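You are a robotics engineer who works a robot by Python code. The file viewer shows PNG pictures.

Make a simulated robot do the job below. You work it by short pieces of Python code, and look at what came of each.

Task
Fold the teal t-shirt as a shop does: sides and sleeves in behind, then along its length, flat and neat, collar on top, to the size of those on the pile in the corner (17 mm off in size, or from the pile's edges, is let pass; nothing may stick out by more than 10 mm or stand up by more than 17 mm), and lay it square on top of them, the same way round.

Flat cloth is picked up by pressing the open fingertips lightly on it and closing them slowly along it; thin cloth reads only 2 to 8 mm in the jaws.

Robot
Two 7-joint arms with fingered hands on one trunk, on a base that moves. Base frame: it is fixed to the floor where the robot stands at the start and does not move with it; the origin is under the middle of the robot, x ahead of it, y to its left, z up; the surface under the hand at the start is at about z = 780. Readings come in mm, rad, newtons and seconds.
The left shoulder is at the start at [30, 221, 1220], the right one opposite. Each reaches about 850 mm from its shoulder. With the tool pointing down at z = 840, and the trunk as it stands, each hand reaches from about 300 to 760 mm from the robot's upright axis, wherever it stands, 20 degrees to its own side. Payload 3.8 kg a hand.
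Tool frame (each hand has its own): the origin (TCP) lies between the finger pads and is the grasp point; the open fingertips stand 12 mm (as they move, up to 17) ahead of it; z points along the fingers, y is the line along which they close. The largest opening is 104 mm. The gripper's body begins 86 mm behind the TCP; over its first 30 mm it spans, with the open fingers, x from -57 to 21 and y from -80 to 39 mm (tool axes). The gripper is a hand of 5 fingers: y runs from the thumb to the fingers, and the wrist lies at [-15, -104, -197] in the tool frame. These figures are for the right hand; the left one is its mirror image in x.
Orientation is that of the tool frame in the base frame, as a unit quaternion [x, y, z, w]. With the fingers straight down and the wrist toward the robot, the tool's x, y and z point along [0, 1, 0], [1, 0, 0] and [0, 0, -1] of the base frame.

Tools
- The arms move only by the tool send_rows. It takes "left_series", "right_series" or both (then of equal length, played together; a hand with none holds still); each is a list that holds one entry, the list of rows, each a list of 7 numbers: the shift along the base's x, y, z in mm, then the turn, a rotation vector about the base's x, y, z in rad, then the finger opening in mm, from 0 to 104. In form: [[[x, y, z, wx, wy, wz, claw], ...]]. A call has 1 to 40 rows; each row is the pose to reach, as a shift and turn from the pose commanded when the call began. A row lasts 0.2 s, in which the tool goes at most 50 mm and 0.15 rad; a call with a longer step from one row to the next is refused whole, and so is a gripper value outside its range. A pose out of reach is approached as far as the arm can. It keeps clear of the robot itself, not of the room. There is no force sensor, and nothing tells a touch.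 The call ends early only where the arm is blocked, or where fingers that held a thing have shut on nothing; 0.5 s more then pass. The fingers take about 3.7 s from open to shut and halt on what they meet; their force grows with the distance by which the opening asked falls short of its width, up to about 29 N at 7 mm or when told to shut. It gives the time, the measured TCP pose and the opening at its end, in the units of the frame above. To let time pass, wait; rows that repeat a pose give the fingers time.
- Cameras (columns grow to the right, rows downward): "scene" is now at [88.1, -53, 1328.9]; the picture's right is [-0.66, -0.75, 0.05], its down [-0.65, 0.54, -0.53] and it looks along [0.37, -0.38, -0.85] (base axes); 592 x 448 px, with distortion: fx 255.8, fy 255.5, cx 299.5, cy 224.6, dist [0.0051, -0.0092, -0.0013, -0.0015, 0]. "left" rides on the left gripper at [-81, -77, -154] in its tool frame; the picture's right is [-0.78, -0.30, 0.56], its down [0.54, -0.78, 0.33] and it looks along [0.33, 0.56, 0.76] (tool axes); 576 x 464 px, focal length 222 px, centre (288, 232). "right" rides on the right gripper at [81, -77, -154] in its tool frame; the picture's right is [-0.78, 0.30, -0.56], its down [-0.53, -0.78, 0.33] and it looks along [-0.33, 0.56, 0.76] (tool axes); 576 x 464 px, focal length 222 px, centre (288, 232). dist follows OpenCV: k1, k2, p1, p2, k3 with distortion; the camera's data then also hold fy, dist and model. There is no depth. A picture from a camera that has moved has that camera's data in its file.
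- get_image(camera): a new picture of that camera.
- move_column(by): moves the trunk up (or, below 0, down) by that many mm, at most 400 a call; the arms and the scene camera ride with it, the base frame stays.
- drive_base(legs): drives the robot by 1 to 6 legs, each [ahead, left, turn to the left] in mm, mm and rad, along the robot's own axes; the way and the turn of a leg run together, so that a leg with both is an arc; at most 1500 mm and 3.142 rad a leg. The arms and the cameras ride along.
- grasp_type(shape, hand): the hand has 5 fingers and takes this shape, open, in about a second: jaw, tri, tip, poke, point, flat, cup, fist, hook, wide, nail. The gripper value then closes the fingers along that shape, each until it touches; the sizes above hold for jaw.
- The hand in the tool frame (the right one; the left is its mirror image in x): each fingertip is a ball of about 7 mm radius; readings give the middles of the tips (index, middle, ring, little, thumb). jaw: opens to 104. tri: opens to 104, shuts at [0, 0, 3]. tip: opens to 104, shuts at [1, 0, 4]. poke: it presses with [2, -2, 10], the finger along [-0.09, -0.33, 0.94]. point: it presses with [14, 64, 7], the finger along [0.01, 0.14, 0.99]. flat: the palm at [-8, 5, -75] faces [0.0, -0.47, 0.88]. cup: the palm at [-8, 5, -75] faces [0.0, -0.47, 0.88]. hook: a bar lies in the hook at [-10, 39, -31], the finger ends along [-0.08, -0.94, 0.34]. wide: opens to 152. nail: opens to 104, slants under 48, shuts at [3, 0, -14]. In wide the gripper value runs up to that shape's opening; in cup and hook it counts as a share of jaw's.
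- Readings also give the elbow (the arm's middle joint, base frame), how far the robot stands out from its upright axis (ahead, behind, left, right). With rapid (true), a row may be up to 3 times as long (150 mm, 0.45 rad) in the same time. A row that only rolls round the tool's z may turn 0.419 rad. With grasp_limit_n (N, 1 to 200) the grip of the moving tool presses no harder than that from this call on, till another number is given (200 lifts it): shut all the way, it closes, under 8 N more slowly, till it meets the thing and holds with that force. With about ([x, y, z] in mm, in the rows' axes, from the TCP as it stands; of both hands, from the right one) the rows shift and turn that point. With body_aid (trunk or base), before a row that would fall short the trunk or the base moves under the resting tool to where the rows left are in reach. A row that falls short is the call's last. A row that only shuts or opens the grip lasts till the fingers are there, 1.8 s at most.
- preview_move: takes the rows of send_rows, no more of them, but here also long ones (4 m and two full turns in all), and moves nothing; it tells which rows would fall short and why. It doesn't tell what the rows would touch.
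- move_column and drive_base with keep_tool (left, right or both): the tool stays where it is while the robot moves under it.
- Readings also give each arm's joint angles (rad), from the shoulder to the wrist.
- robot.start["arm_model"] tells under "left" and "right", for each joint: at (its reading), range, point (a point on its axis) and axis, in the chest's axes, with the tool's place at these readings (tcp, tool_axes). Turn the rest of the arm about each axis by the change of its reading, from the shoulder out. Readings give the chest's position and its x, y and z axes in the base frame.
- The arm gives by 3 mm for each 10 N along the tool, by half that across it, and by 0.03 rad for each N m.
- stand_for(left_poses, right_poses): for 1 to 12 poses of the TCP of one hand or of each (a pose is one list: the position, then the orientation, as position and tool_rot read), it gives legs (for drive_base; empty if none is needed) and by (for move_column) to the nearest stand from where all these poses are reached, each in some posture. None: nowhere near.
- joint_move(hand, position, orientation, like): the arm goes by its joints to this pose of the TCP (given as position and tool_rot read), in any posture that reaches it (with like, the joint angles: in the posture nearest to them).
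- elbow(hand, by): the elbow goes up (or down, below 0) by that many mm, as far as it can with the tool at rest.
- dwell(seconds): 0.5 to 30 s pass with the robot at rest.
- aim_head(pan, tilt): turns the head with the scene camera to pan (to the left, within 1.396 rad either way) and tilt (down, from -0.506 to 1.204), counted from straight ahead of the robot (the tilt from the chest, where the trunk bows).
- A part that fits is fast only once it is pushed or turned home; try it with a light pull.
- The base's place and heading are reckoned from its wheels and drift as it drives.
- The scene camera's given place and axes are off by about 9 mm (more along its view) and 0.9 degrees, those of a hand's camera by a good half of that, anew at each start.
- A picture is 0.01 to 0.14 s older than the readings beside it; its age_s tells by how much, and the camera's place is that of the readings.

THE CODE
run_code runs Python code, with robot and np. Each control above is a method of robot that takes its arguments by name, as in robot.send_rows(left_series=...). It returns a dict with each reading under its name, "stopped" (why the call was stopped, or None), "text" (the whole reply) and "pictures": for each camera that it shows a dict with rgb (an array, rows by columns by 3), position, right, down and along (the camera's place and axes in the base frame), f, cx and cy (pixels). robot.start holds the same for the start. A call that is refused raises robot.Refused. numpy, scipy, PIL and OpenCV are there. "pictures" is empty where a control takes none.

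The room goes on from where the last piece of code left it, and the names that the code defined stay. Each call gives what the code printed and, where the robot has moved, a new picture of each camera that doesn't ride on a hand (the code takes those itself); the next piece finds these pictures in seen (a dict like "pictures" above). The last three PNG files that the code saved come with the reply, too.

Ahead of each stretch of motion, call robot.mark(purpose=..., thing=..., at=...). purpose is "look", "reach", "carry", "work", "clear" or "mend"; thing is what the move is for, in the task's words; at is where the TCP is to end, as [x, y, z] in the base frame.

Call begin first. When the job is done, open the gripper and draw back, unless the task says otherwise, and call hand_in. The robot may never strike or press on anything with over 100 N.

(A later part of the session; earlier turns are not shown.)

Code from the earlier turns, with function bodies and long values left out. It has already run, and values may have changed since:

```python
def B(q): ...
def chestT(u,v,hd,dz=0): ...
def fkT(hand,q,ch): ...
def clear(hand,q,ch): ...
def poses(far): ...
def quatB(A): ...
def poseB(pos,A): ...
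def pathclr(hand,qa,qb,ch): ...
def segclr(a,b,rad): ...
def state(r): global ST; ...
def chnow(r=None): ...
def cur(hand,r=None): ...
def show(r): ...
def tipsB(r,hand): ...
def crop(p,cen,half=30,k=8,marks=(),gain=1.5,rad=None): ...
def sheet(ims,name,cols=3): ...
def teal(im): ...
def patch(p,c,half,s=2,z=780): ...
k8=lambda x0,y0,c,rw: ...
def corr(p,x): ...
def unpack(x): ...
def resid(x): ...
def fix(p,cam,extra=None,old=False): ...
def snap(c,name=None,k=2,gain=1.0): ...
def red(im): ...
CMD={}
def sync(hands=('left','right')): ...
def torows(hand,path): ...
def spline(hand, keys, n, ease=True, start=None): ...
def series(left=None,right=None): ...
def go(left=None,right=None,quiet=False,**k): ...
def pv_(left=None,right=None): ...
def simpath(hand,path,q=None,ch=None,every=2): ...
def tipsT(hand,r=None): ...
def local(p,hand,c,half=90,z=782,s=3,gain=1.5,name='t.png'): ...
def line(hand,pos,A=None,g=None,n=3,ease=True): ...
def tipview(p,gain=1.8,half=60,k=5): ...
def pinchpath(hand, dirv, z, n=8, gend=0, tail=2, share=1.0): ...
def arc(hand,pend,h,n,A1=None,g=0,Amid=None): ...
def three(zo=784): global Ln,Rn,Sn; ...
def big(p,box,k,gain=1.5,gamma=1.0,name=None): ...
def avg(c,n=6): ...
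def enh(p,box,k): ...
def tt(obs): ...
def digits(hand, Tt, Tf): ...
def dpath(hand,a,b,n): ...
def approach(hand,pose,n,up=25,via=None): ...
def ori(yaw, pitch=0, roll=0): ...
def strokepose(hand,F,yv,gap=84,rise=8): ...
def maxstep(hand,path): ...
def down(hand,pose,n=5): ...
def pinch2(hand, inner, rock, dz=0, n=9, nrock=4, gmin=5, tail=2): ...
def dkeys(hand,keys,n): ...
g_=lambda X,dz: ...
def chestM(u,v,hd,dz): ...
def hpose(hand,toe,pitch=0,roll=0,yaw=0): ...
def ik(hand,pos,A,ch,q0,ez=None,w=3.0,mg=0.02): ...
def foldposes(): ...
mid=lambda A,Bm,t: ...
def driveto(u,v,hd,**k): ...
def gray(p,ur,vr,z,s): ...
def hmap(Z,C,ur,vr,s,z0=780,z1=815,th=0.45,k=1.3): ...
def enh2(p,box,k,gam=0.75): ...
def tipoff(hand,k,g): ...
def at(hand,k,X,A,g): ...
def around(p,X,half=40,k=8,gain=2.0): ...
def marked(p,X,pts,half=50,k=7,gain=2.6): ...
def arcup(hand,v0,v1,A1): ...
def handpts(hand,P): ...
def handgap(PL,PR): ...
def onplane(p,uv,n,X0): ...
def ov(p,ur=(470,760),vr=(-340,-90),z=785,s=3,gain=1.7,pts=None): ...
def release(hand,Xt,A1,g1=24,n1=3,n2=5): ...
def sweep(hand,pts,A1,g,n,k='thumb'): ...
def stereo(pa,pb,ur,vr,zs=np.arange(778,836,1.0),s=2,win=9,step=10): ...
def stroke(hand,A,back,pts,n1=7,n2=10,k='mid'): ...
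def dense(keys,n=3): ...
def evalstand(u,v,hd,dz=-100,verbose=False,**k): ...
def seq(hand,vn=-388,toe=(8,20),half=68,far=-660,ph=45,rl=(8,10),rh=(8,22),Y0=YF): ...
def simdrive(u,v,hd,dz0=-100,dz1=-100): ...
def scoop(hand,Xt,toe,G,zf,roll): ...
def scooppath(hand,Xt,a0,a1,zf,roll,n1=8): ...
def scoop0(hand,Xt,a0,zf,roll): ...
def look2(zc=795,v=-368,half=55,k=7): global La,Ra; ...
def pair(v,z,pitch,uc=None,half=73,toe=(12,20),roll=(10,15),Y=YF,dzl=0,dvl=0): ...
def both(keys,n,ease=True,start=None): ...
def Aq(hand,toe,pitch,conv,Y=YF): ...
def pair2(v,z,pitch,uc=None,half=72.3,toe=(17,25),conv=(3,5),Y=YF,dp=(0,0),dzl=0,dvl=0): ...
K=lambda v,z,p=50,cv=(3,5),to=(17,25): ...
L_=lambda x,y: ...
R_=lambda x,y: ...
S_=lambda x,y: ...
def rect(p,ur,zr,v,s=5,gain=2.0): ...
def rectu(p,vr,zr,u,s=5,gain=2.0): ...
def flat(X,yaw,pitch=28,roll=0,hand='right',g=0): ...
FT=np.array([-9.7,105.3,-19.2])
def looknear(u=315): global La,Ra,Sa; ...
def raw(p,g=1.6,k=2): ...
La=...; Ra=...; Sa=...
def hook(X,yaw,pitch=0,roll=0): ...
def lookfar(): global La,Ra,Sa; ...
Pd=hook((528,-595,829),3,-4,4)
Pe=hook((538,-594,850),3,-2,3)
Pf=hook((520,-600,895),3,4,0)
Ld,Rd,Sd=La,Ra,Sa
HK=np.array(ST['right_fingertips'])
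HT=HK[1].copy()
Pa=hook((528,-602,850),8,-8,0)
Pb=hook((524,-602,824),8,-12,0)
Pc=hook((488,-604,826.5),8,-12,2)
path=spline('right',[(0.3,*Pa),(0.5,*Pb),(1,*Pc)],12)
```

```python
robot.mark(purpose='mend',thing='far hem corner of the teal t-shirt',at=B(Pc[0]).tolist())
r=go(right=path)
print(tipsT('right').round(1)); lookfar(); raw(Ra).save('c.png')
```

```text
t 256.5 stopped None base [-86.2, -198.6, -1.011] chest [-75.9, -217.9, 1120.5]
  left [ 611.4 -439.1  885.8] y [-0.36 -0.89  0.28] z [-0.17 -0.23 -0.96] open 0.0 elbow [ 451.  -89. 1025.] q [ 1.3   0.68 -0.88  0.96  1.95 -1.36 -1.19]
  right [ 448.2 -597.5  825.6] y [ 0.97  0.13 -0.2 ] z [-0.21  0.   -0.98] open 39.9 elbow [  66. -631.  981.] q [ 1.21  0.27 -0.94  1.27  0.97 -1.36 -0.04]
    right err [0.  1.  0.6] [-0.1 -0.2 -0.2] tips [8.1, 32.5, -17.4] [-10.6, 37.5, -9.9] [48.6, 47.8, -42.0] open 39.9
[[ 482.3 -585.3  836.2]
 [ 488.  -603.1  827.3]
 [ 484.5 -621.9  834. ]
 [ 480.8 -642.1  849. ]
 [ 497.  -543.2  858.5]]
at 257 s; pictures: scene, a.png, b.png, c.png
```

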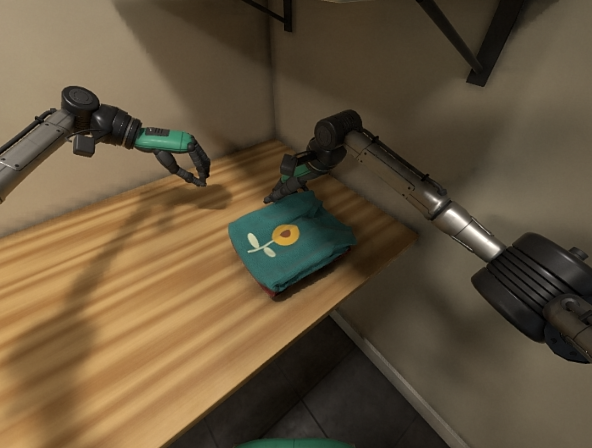

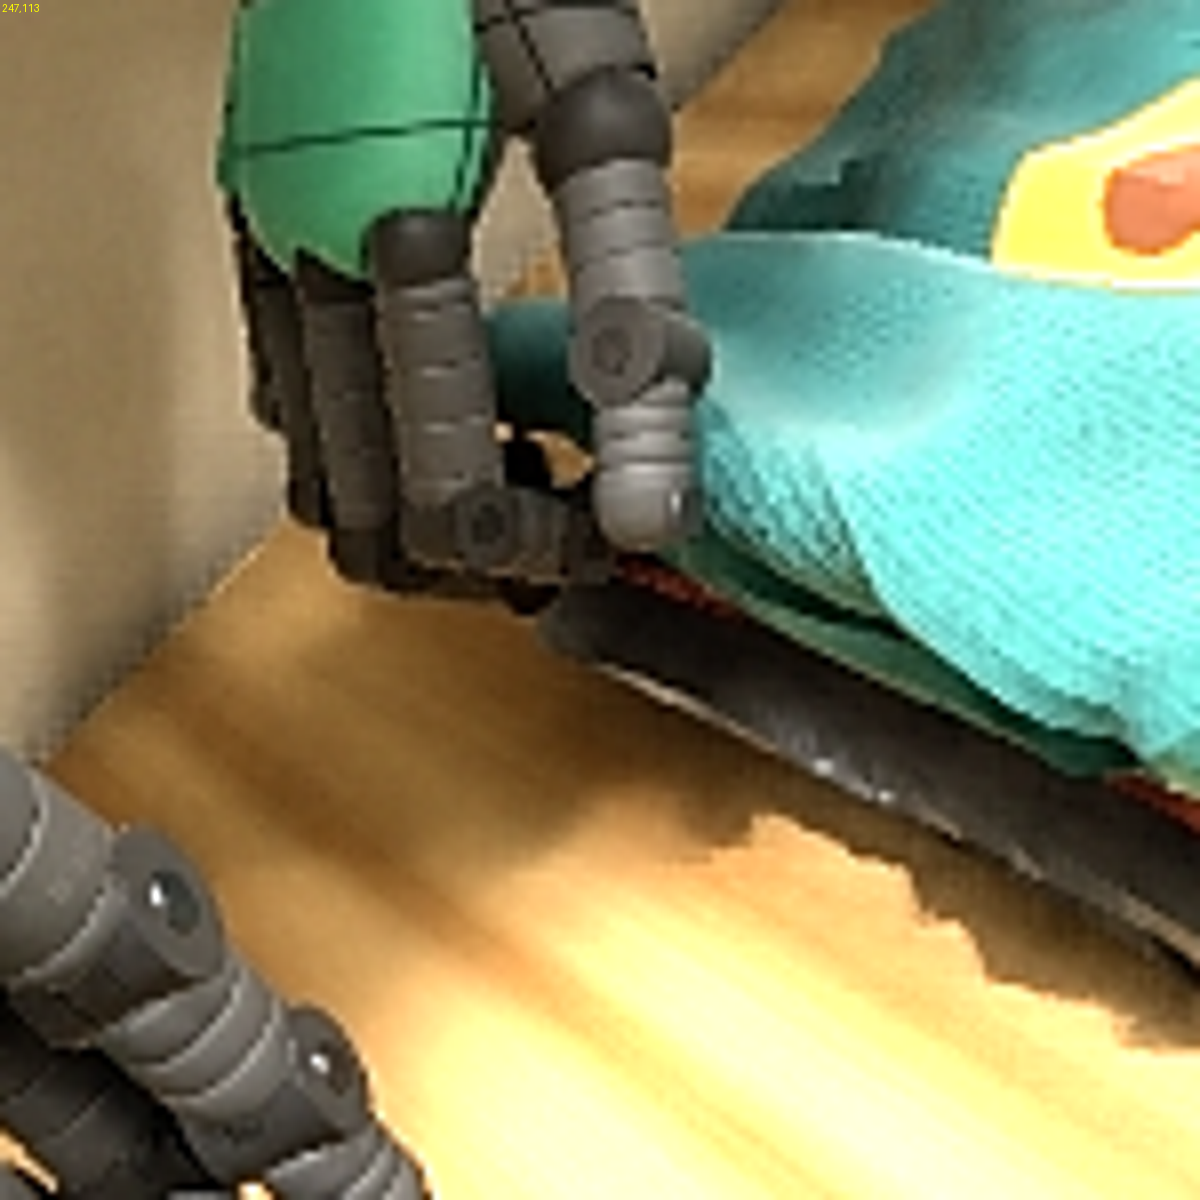

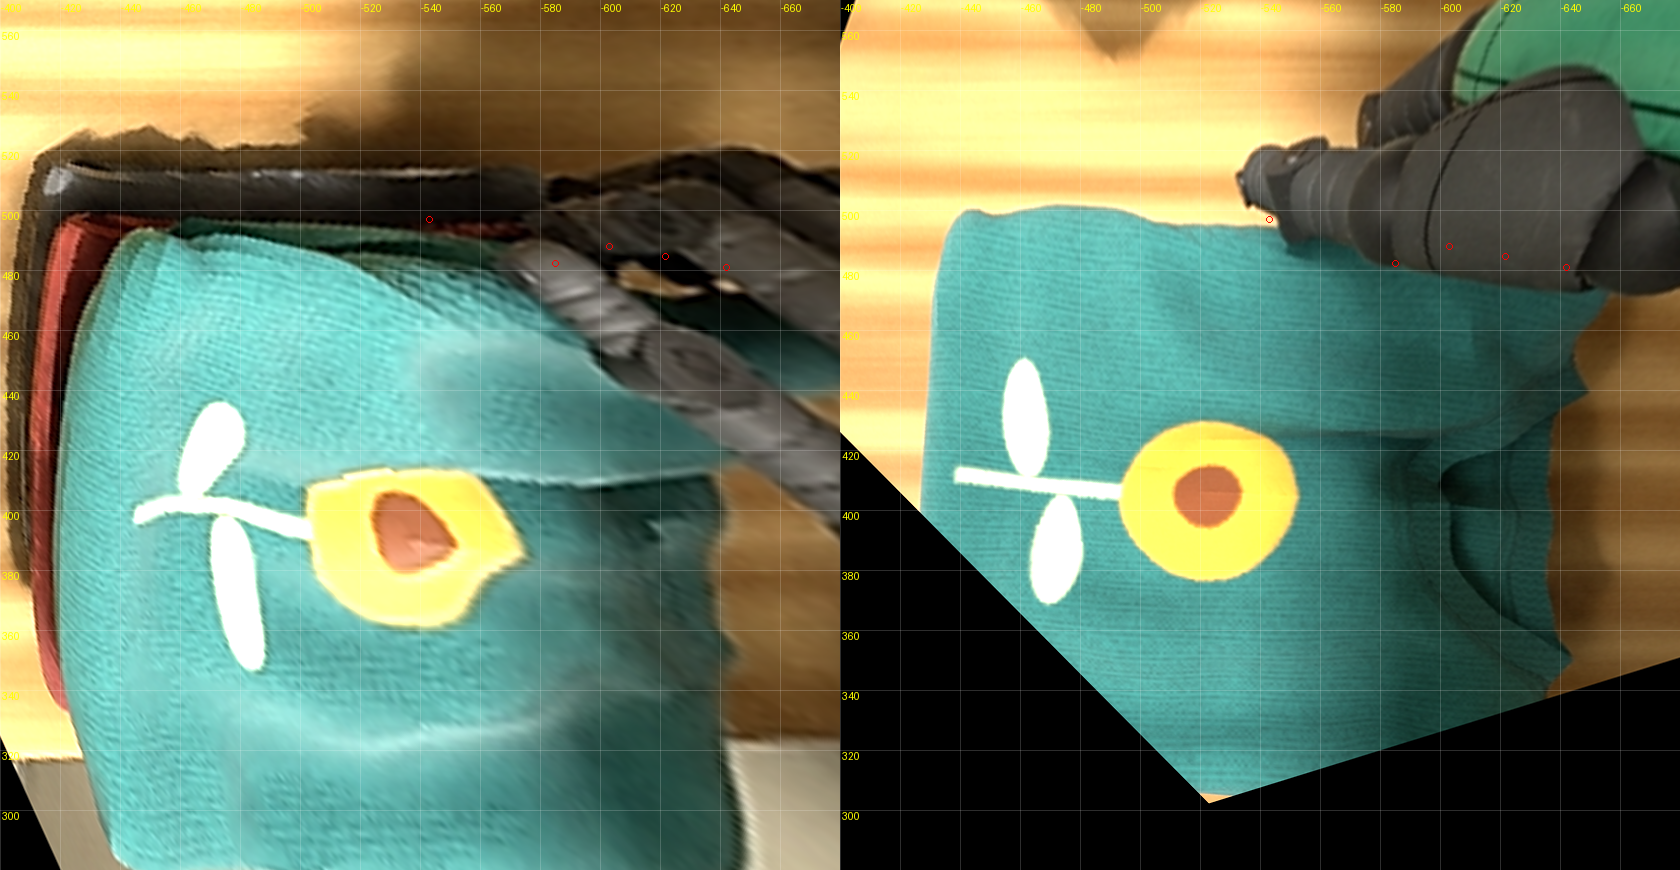

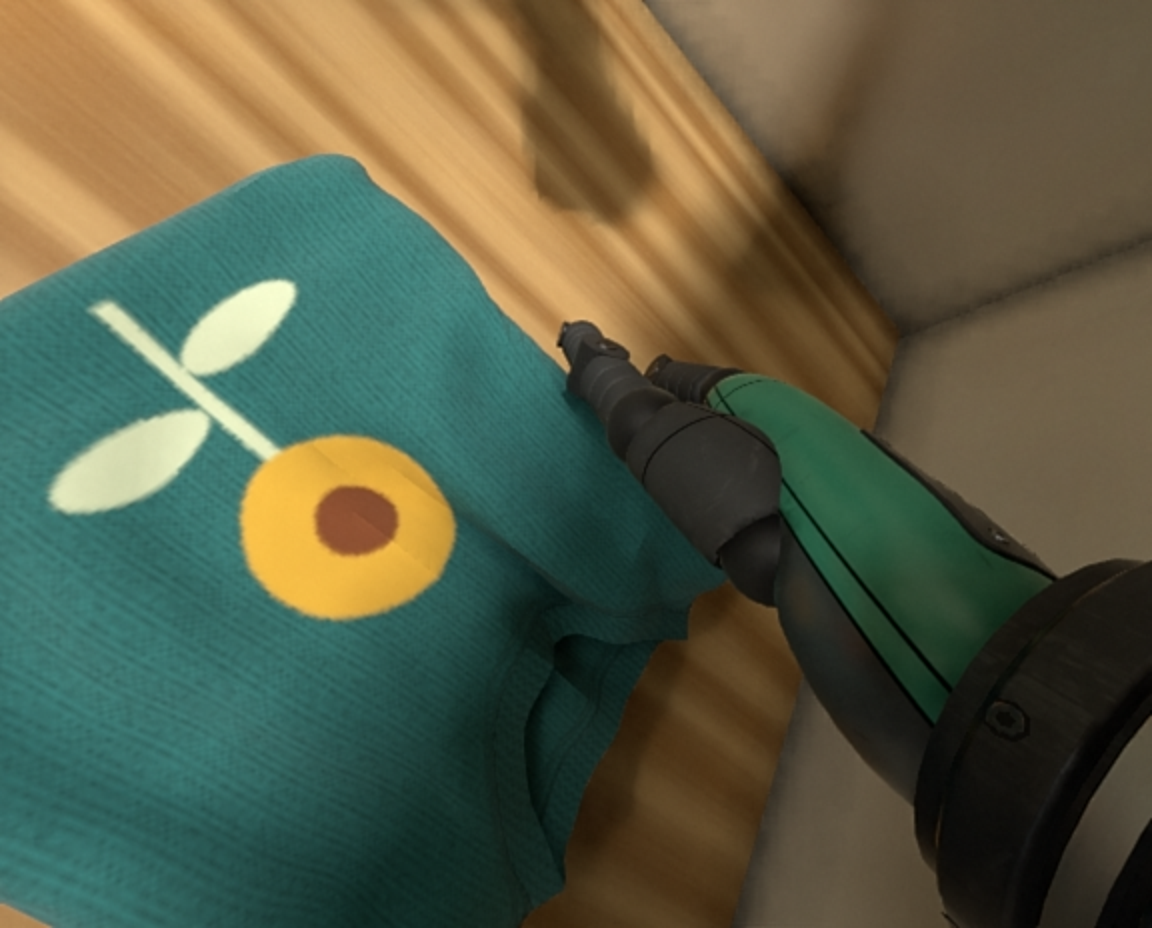

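```python
Le,Re,Se=La,Ra,Sa
P0=hook((490,-604,831),8,-12,2); Pd=hook((518,-603,832),8,-11,2); Pe=hook((527,-600,852),7,-6,2); Pf=hook((500,-600,897),3,6,0)
robot.mark(purpose='mend',thing='far hem corner of the teal t-shirt',at=B(Pf[0]).tolist())
path=spline('right',[(0.12,*P0),(0.48,*Pd),(0.7,*Pe),(1,*Pf)],11); print(maxstep('right',path),[(p+A@HT).round().tolist() for p,A,g in path])
r=go(right=path)
lookfar(); sheet([around(Sd,(410,-540,820),75,5,2.4),around(Sa,(410,-540,820),75,5,2.4)],'c.png',2)
```

```text
(np.float64(13.4), 0.069) [[489.0, -604.0, 829.0], [490.0, -604.0, 831.0], [496.0, -604.0, 831.0], [506.0, -604.0, 832.0], [516.0, -603.0, 832.0], [522.0, -602.0, 836.0], [527.0, -600.0, 848.0], [525.0, -600.0, 861.0], [518.0, -600.0, 875.0], [509.0, -600.0, 887.0], [500.0, -600.0, 897.0]]
t 259.2 stopped None base [-86.2, -198.6, -1.011] chest [-75.8, -218.3, 1119.7]
  left [ 611.5 -439.1  885.9] y [-0.36 -0.89  0.28] z [-0.17 -0.23 -0.96] open 0.0 elbow [ 450.  -88. 1025.] q [ 1.3   0.68 -0.88  0.97  1.95 -1.36 -1.18]
  right [ 462.6 -590.3  884.2] y [0.99 0.05 0.11] z [ 0.11  0.01 -0.99] open 39.9 elbow [  28. -649.  969.] q [ 1.14  0.4  -0.88  1.58  0.87 -1.19  0.14]
    right err [-0.6  1.   1. ] [ 0.1 -0.   0.1] tips [8.1, 32.5, -17.4] [-9.5, 36.0, -9.6] [48.6, 47.8, -42.0] open 39.9
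at 259 s; pictures: scene, a.png, b.png, c.png
```

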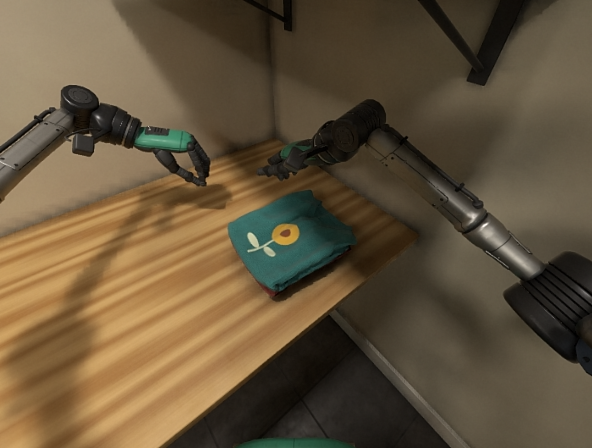

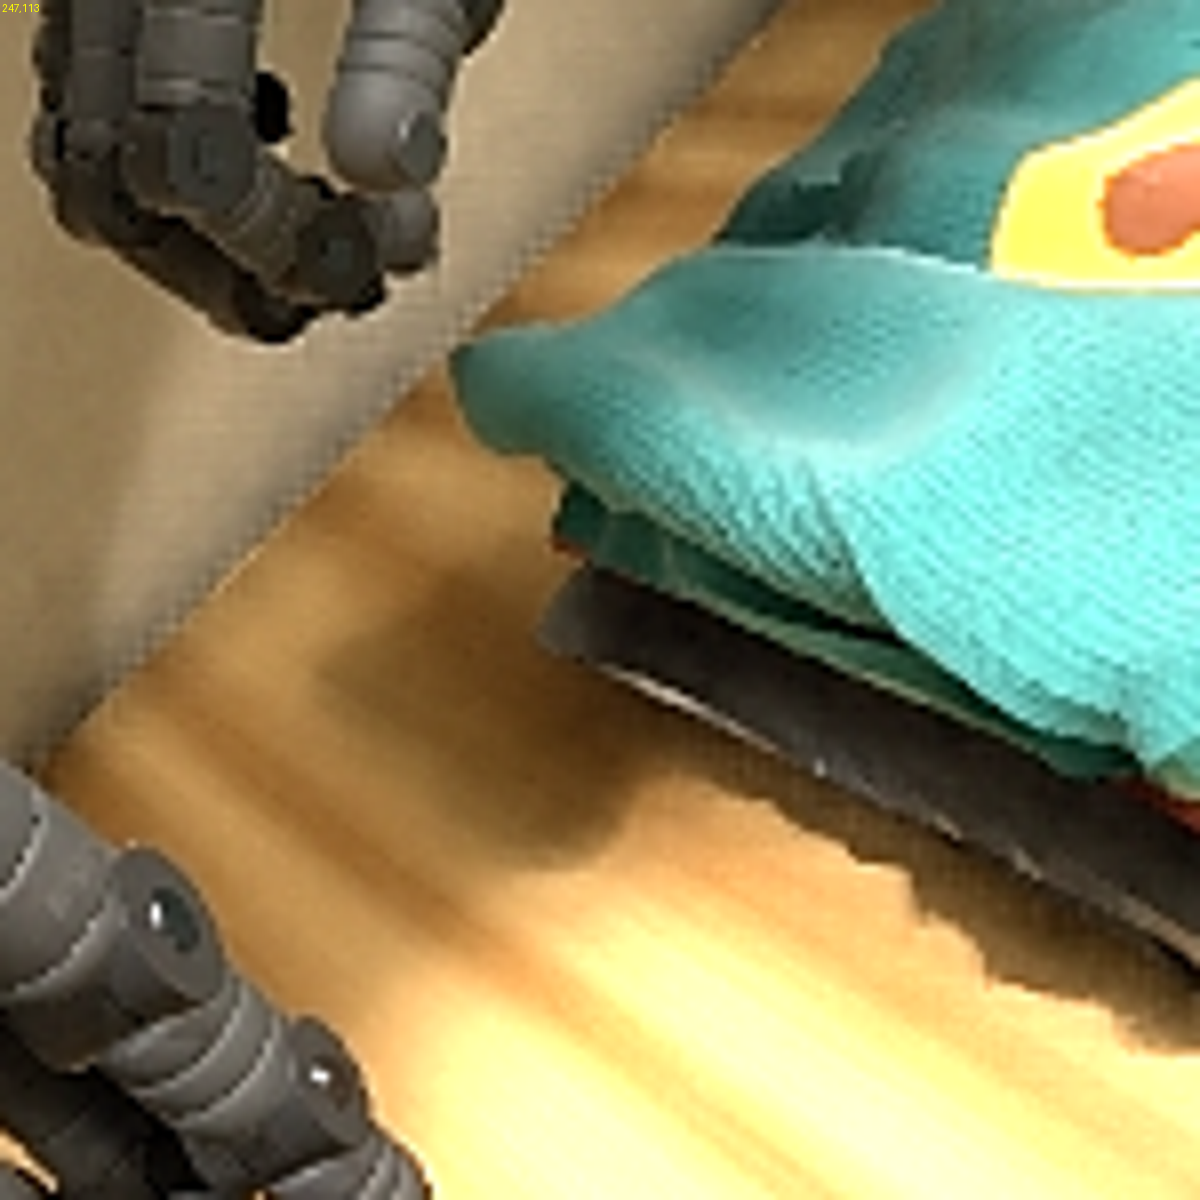

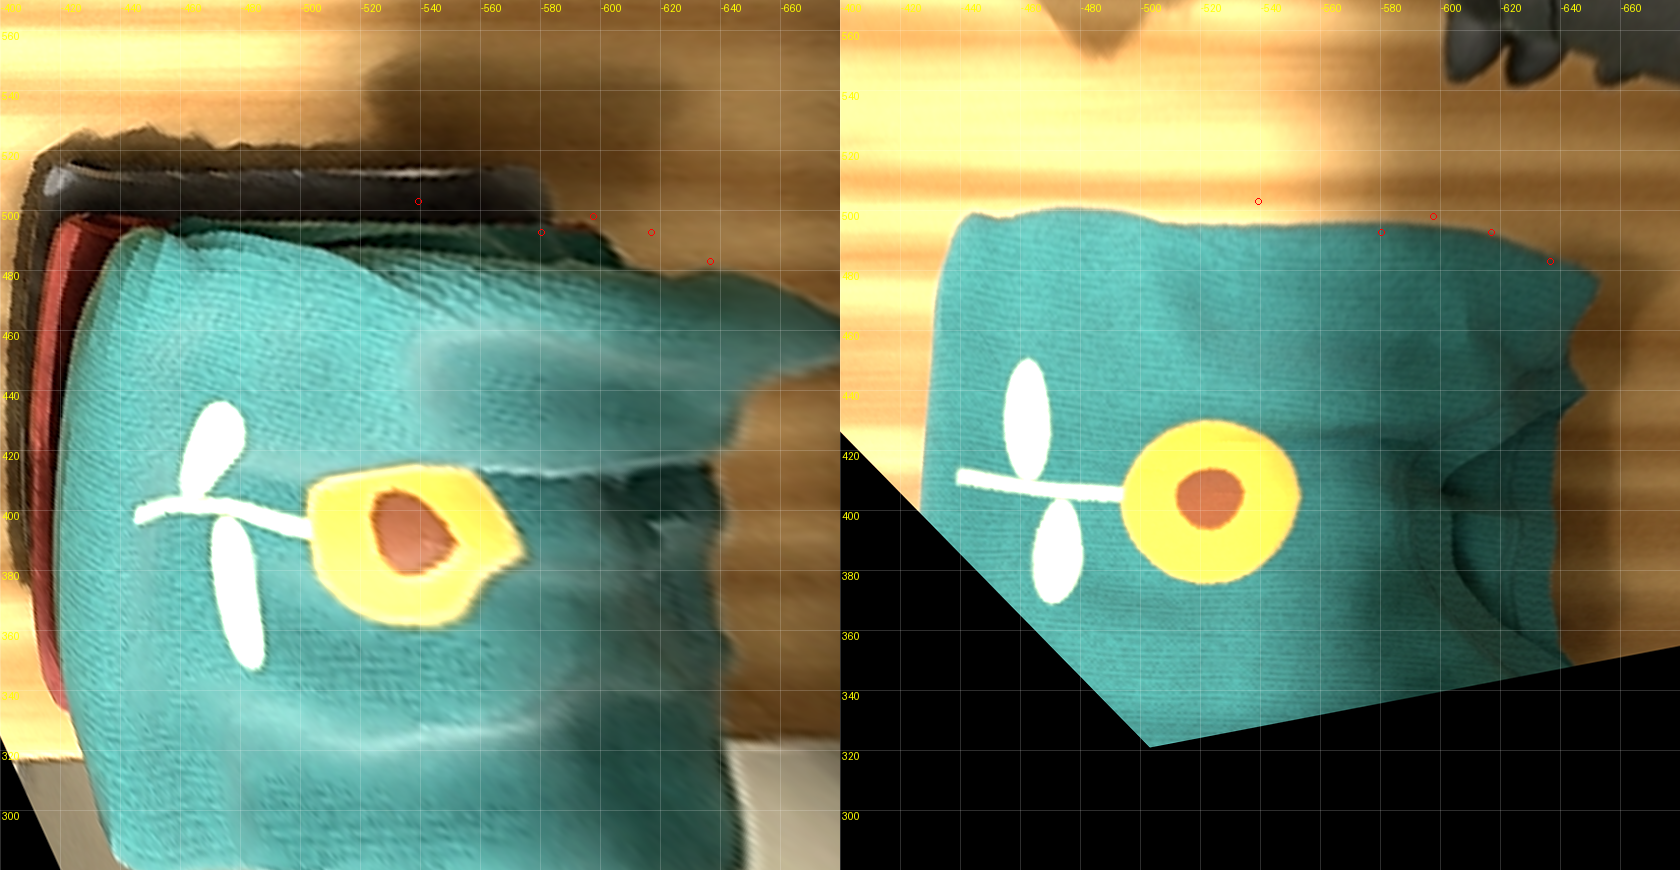

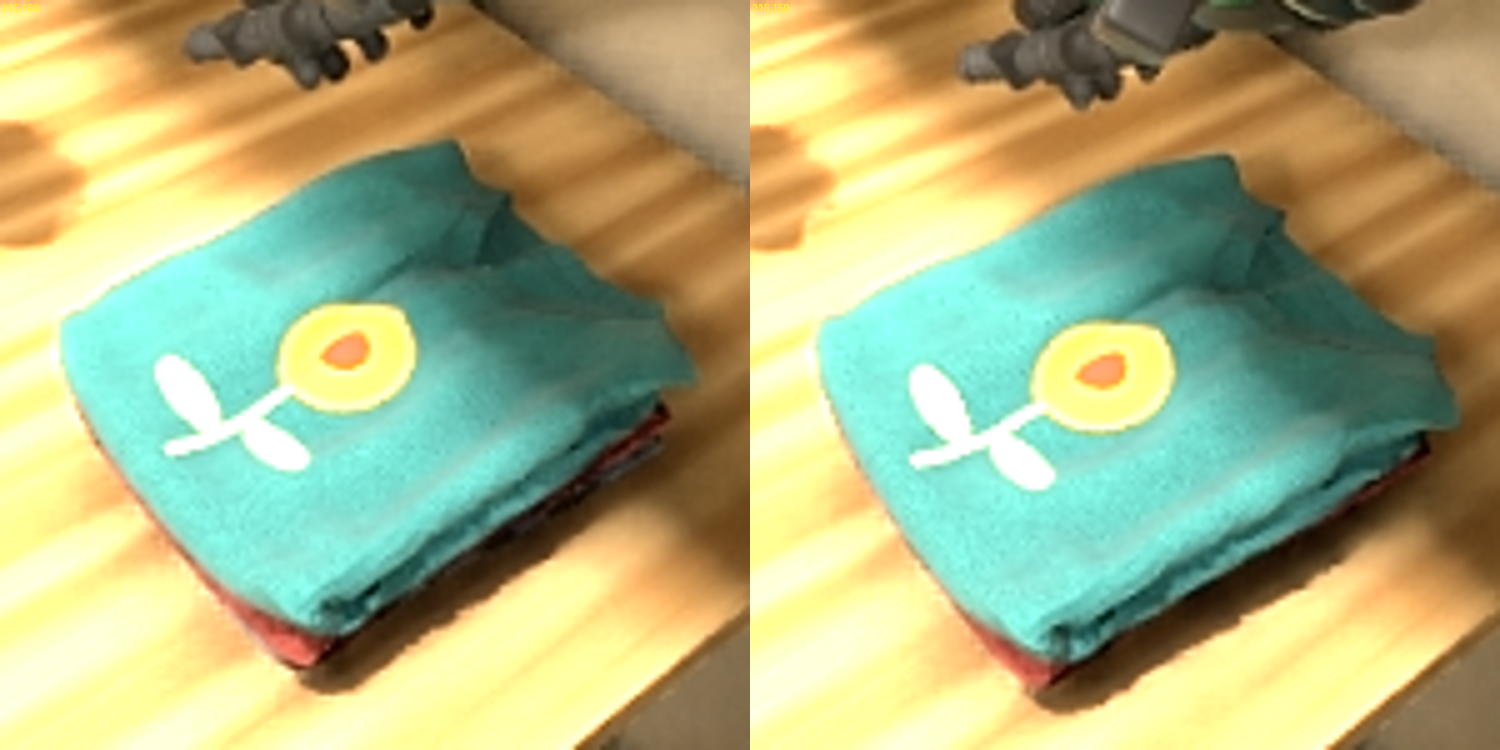

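```python
Lf,Rf,Sf=La,Ra,Sa
Ph=flat((484,-578,880),0,22,3)
robot.mark(purpose='work',thing='teal t-shirt (press it flat)',at=B(Ph[0]).tolist())
pr,Ar,_=CMD['right']
path=spline('right',[(1,Ph[0],Ph[1],104)],7); print(maxstep('right',path),[(p+A@FT).round().tolist() for p,A,g in path],[round(handgap(CMD['left'],b)) for b in path])
o=pv_(right=path)
if 'every row is in reach' in o['text']:
    r=robot.grasp_type(shape='flat',hand='right'); state(r); print(r['right_opening'],r['right_fingertips'])
    CMD['right']=(pr,Ar,0)
    r=go(right=[(p,A,0) for p,A,g in path]); print(tipsT('right').round(1))
    Ra=avg('right',8); La=avg('left',8); Sa=avg('scene',10)
    sheet([rect(La,(200,540),(790,1000),-560,4,2.4)],'a.png',1); raw(La).save('b.png'); raw(Ra).save('c.png')
```

```text
(np.float64(16.9), 0.051) [[559.0, -594.0, 910.0], [547.0, -591.0, 906.0], [533.0, -588.0, 900.0], [519.0, -585.0, 894.0], [505.0, -582.0, 888.0], [492.0, -580.0, 883.0], [484.0, -578.0, 880.0]] [140, 146, 155, 165, 176, 186, 193]
every row is in reach
right fingertips at the last pose, as now bent (base frame): [[200.0, -668.0, 852.0], [200.0, -687.0, 846.0], [187.0, -702.0, 849.0], [167.0, -716.0, 857.0], [217.0, -632.0, 883.0]]
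96.0 [[10.2, 91.4, -20.8], [-10.7, 101.9, -15.7], [-33.1, 96.8, -22.4], [-55.0, 73.3, -33.0], [42.0, 55.3, -47.3]]
t 262.0 stopped None base [-86.2, -198.6, -1.011] chest [-75.8, -218.2, 1119.7]
  left [ 611.4 -439.2  885.9] y [-0.36 -0.89  0.28] z [-0.17 -0.23 -0.96] open 0.0 elbow [ 450.  -88. 1025.] q [ 1.3   0.68 -0.88  0.97  1.95 -1.36 -1.18]
  right [ 392.  -566.8  824.5] y [0.93 0.   0.38] z [ 0.38  0.05 -0.93] open 0.0 elbow [ -99. -644.  913.] q [ 0.69  0.68 -0.8   1.98  0.63 -0.78  0.31]
    right err [-1.4  0.5  1.3] [-0.1 -0.1 -0. ] tips [11.0, 92.8, -19.1] [-11.1, 106.1, -19.7] [40.2, 56.9, -47.5] open 0.0
[[ 470.6 -556.7  877.6]
 [ 483.1 -578.8  882.1]
 [ 474.2 -600.5  881.5]
 [ 449.5 -623.6  884.9]
 [ 426.1 -529.   891.7]]
at 262 s; pictures: scene, a.png, b.png, c.png
```

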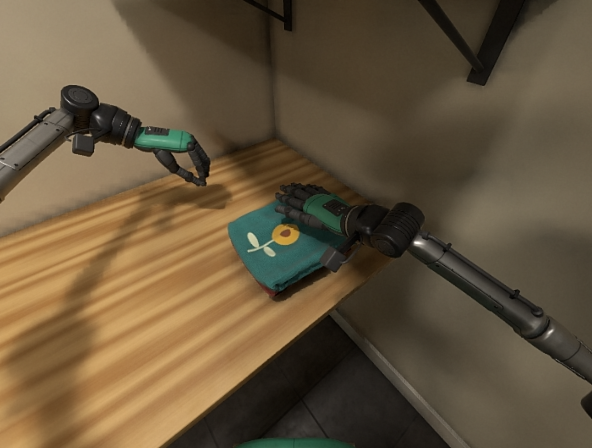

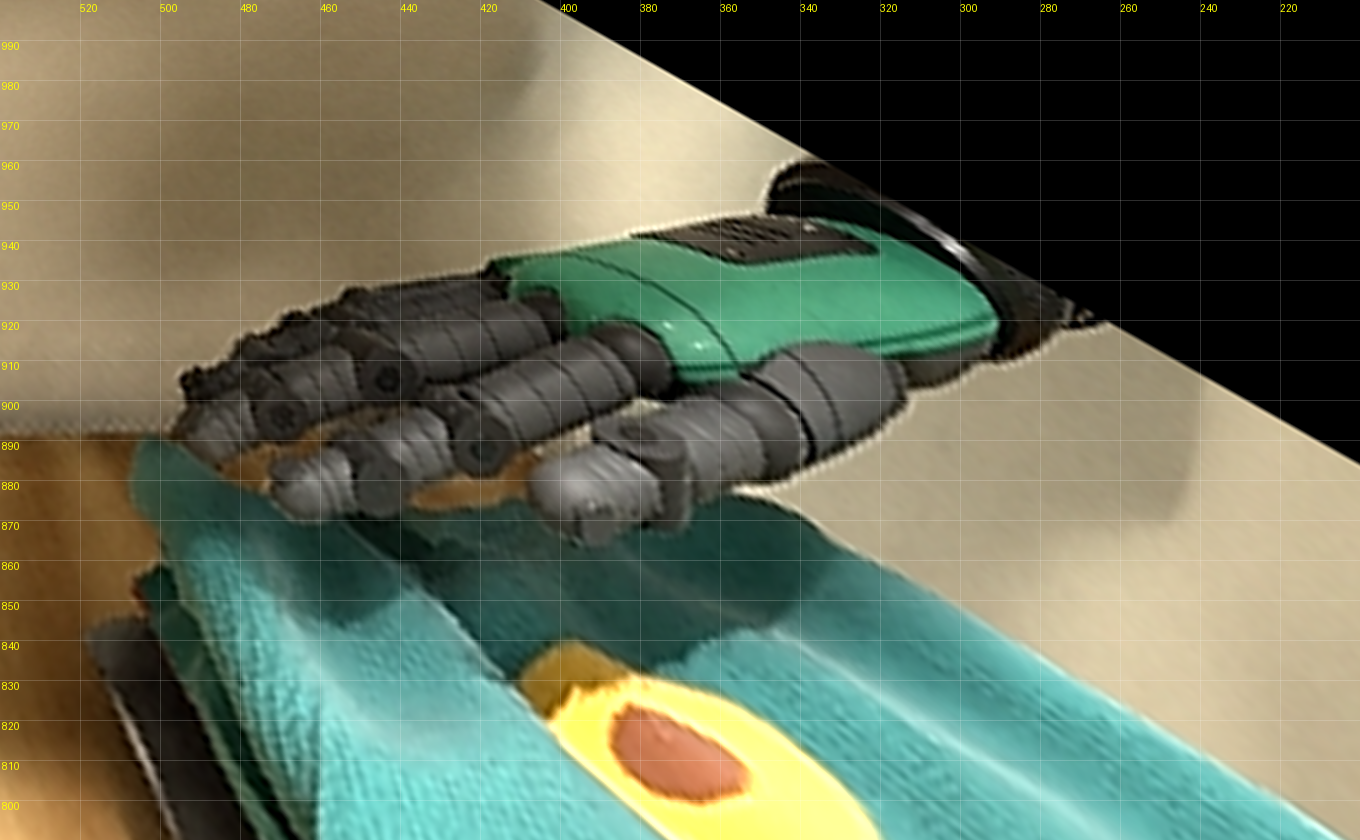

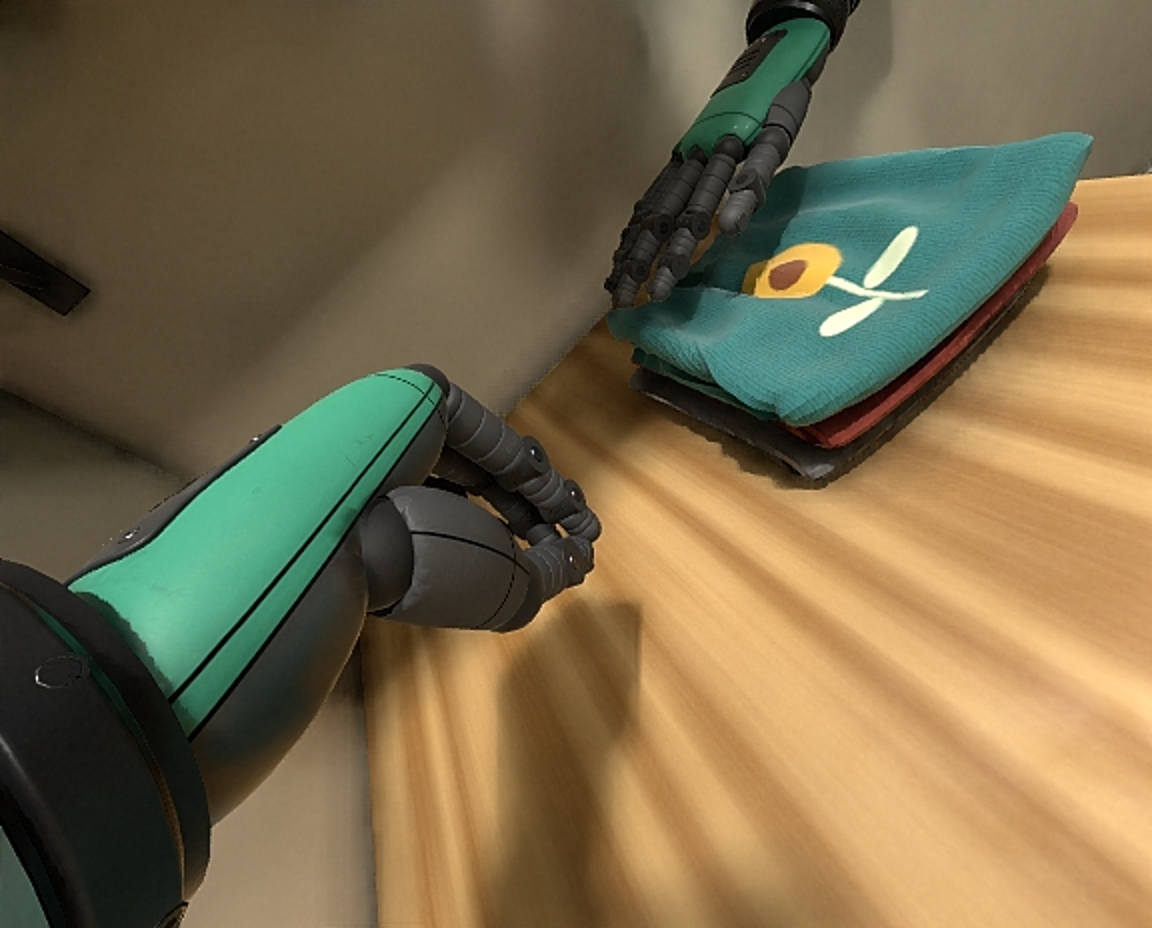

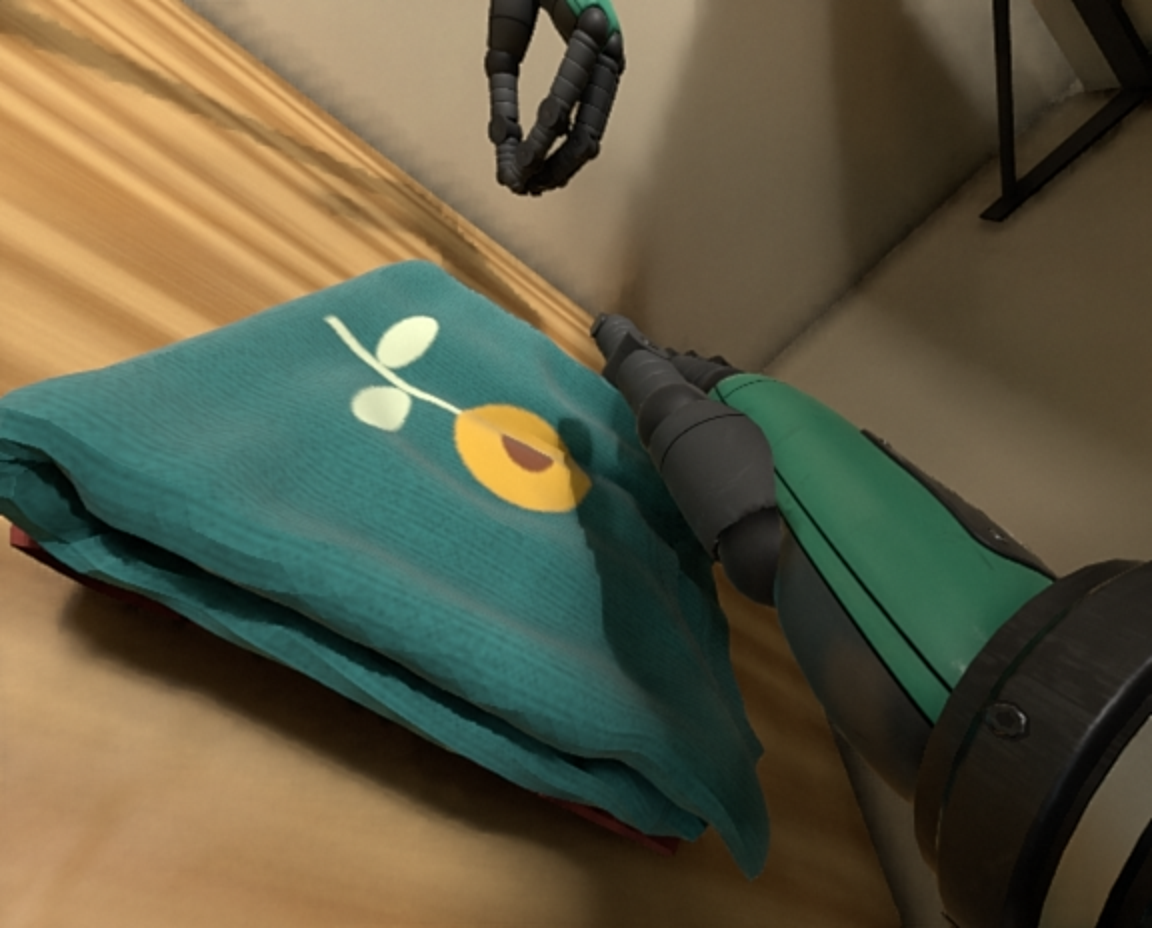

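```python
Lg,Rg,Sg=La,Ra,Sa
P1=flat((484,-578,866),-2,25,8); P2=flat((484,-578,835),-2,25,8)
robot.mark(purpose='work',thing='teal t-shirt (press it flat)',at=B(P2[0]).tolist())
r=go(right=spline('right',[(0.4,*P1),(1,*P2)],6)); print(r['right_fingertips']); print(tipsT('right').round(1))
def look3():
    global Ra,La,Sa
    Ra=avg('right',8); La=avg('left',8); Sa=avg('scene',10)
    sheet([around(La,(440,-540,835),125,5,2.4)],'a.png',1); raw(Ra,2.0).save('b.png'); sheet([around(Sa,(390,-540,820),80,7,2.4)],'c.png',1)
look3()
```

```text
t 263.7 stopped None base [-86.2, -198.6, -1.011] chest [-75.7, -218.1, 1119.7]
  left [ 611.4 -439.1  885.9] y [-0.36 -0.89  0.28] z [-0.17 -0.23 -0.96] open 0.0 elbow [ 450.  -88. 1025.] q [ 1.3   0.68 -0.88  0.97  1.95 -1.36 -1.18]
  right [ 395.6 -561.8  775.5] y [ 0.91 -0.03  0.42] z [ 0.42  0.12 -0.9 ] open 0.0 elbow [-109. -629.  898.] q [ 0.6   0.66 -0.81  1.87  0.64 -0.58  0.27]
    right err [-0.9  0.9  1. ] [-0.3  0.   0. ] tips [10.9, 94.4, -21.3] [-11.1, 106.2, -19.9] [40.2, 56.9, -47.5] open 0.0
[[10.9, 94.4, -21.3], [-11.1, 106.2, -19.9], [-31.8, 97.3, -24.0], [-55.0, 76.0, -37.1], [40.2, 56.9, -47.5]]
[[ 471.9 -556.3  835.8]
 [ 483.7 -578.3  836.8]
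 [ 474.4 -599.1  834.3]
 [ 450.1 -623.   834.2]
 [ 426.1 -529.2  847.1]]
at 264 s; pictures: scene, a.png, b.png, c.png
```

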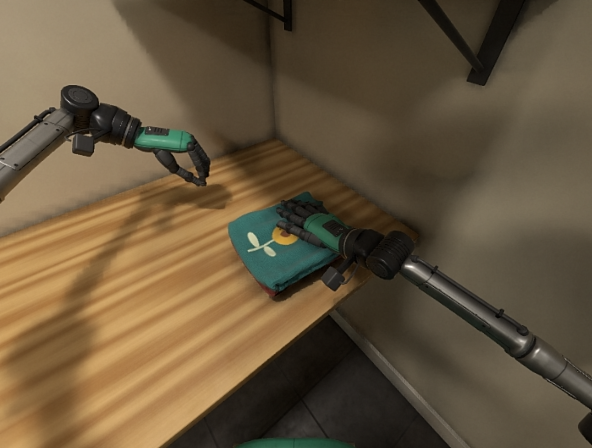

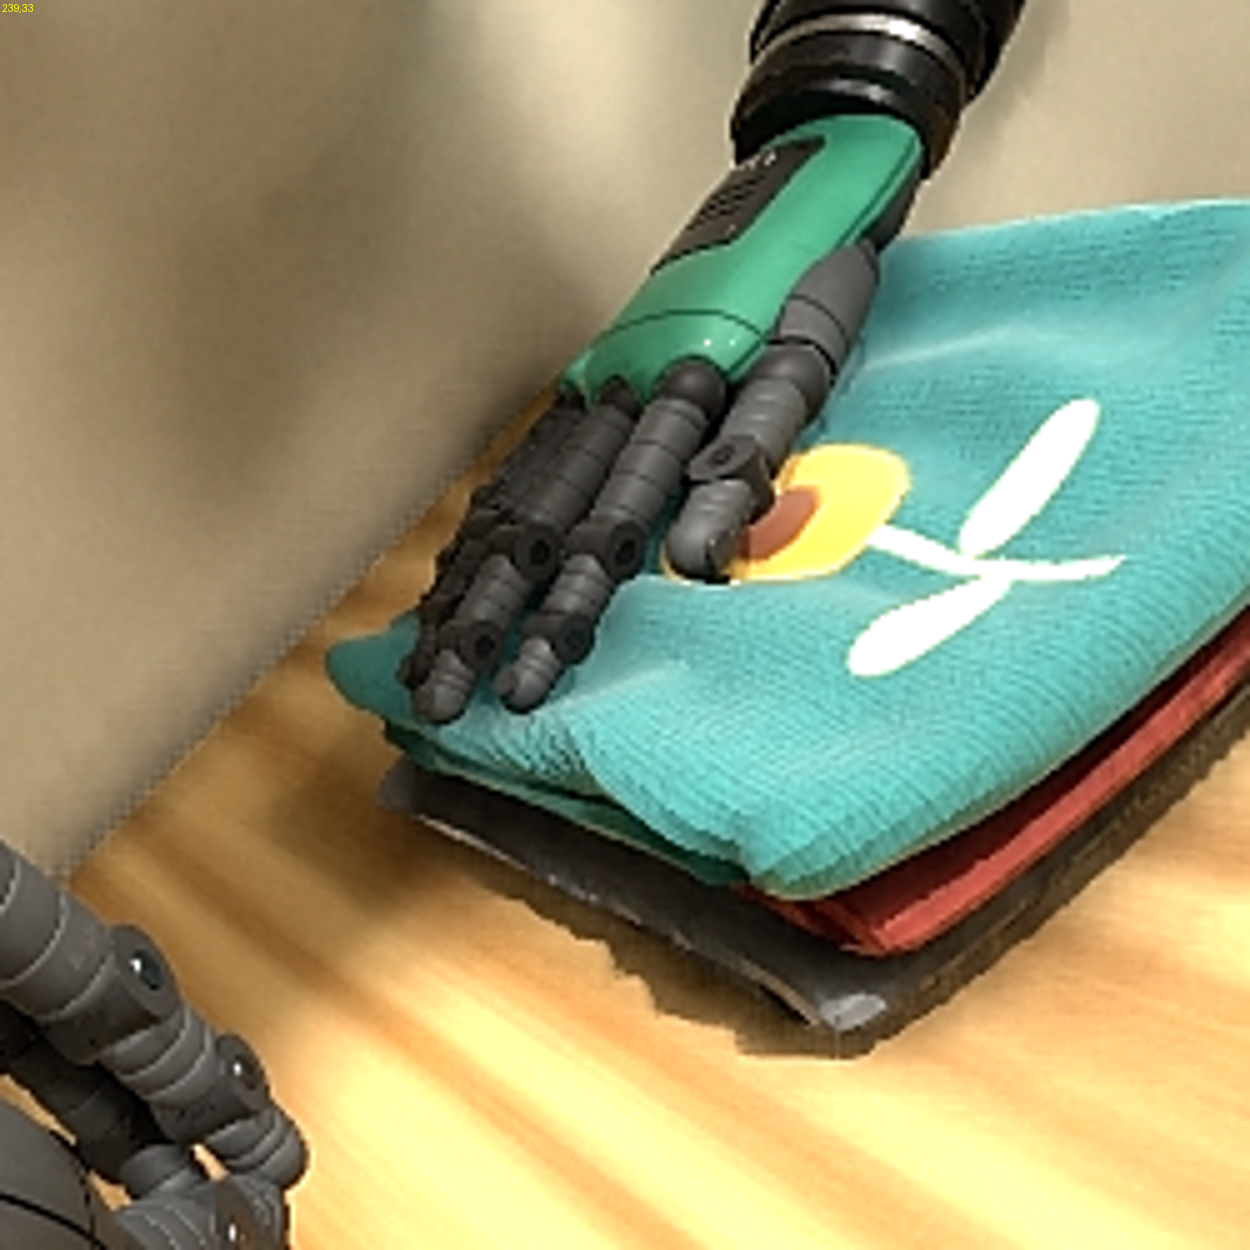

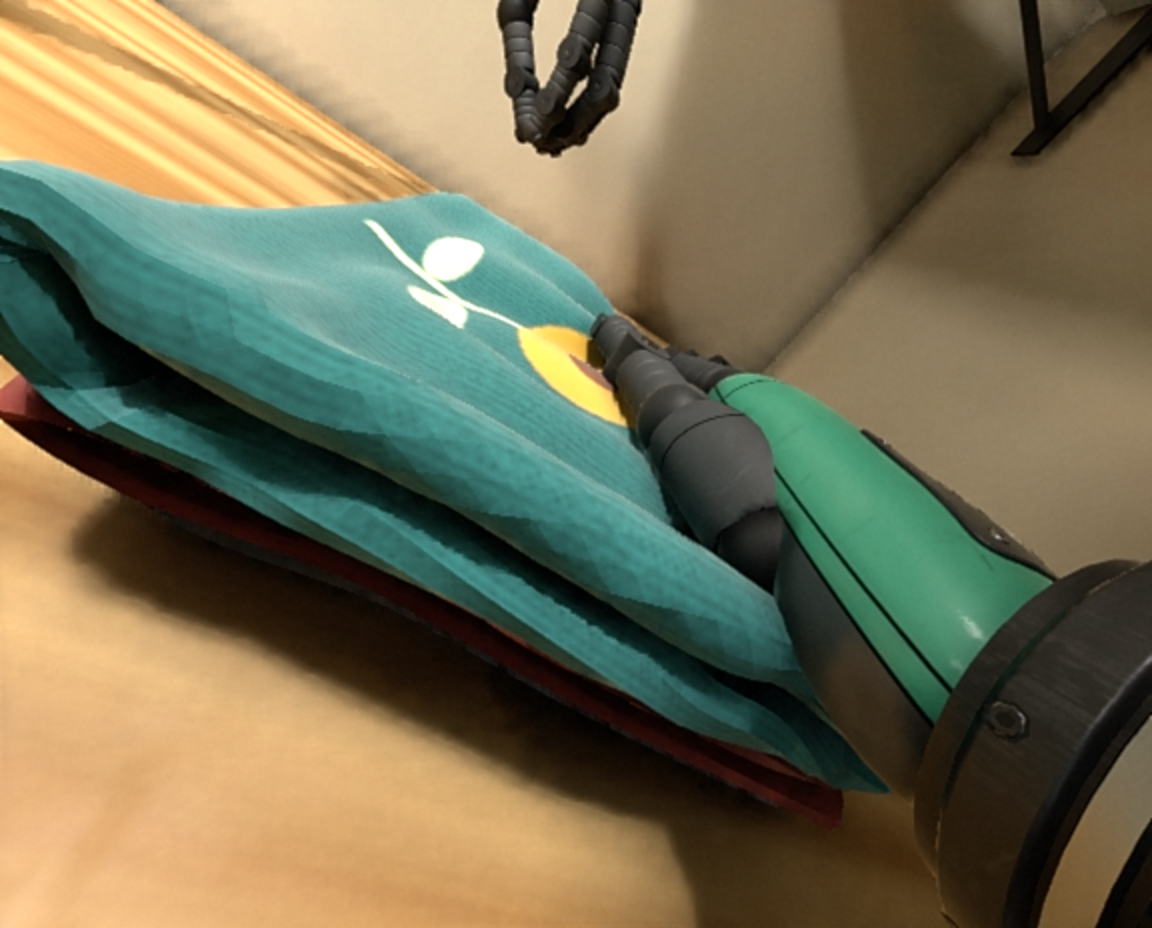

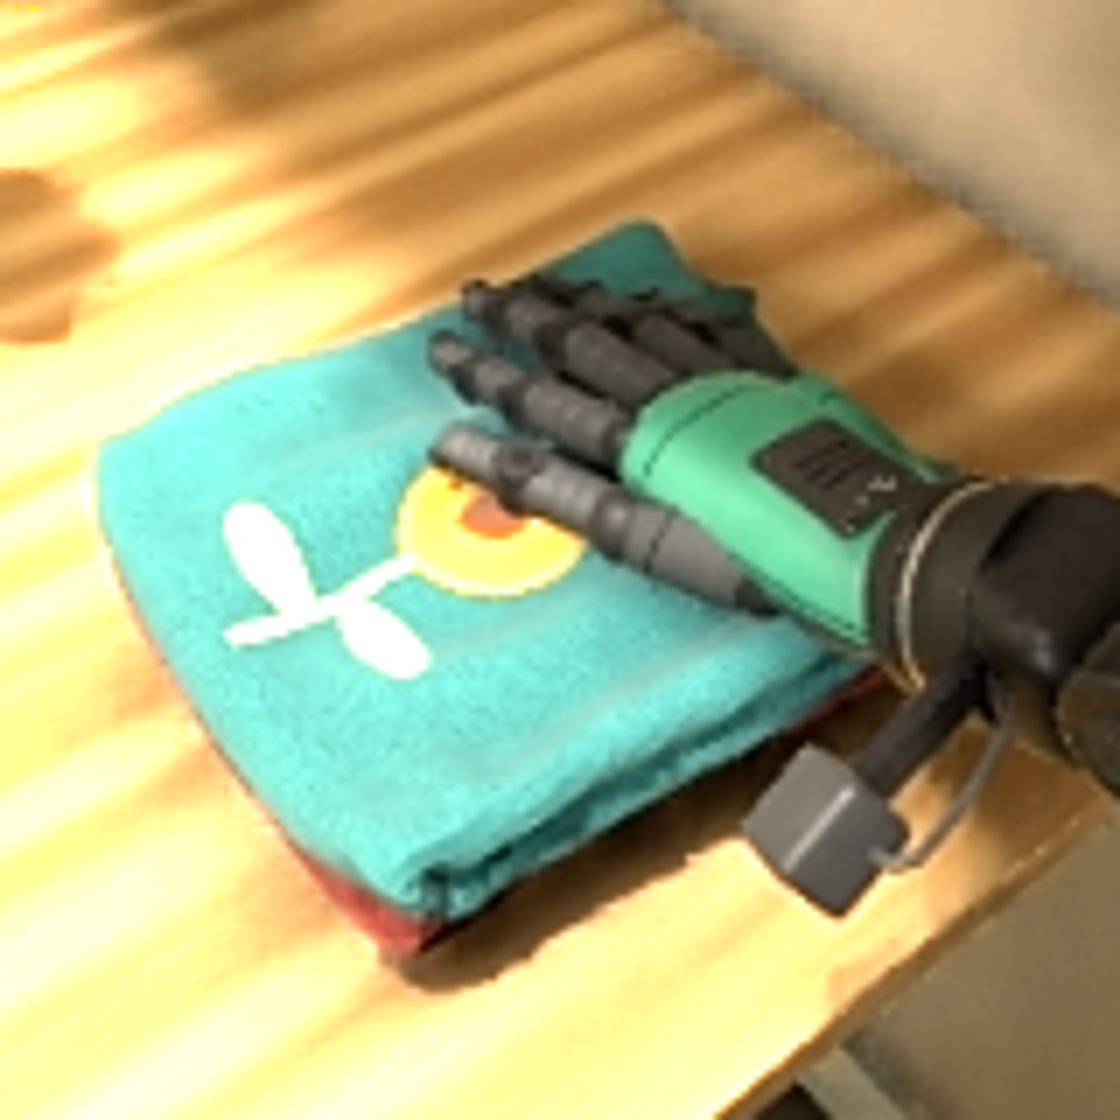

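```python
P3=flat((484,-578,828),-2,25,8)
r=go(right=line('right',P3[0],P3[1],0,n=3)); print(r['right_fingertips']); print(tipsT('right').round(1))
look3()
```

```text
t 264.8 stopped None base [-86.2, -198.6, -1.011] chest [-76.1, -217.7, 1119.7]
  left [ 611.1 -438.9  886.1] y [-0.36 -0.89  0.28] z [-0.17 -0.23 -0.96] open 0.0 elbow [ 451.  -89. 1025.] q [ 1.3   0.68 -0.88  0.97  1.95 -1.36 -1.18]
  right [ 395.9 -562.1  771.3] y [ 0.9  -0.03  0.43] z [ 0.43  0.12 -0.89] open 96.0 elbow [-111. -628.  897.] q [ 0.59  0.66 -0.82  1.86  0.63 -0.55  0.26]
    right err [-0.6  0.6  3.8] [-0.4 -0.7 -0.1] tips [12.4, 95.0, -24.6] [-10.5, 106.9, -19.5] [40.2, 56.9, -47.5] open 96.0
[[12.4, 95.0, -24.6], [-10.5, 106.9, -19.5], [-32.9, 97.3, -24.1], [-55.1, 76.2, -35.8], [40.2, 56.9, -47.5]]
[[ 470.5 -555.5  836. ]
 [ 483.9 -578.   833.9]
 [ 473.8 -600.5  831.1]
 [ 450.3 -623.3  829.8]
 [ 425.5 -529.5  843.2]]
at 265 s; pictures: scene, a.png, b.png, c.png
```

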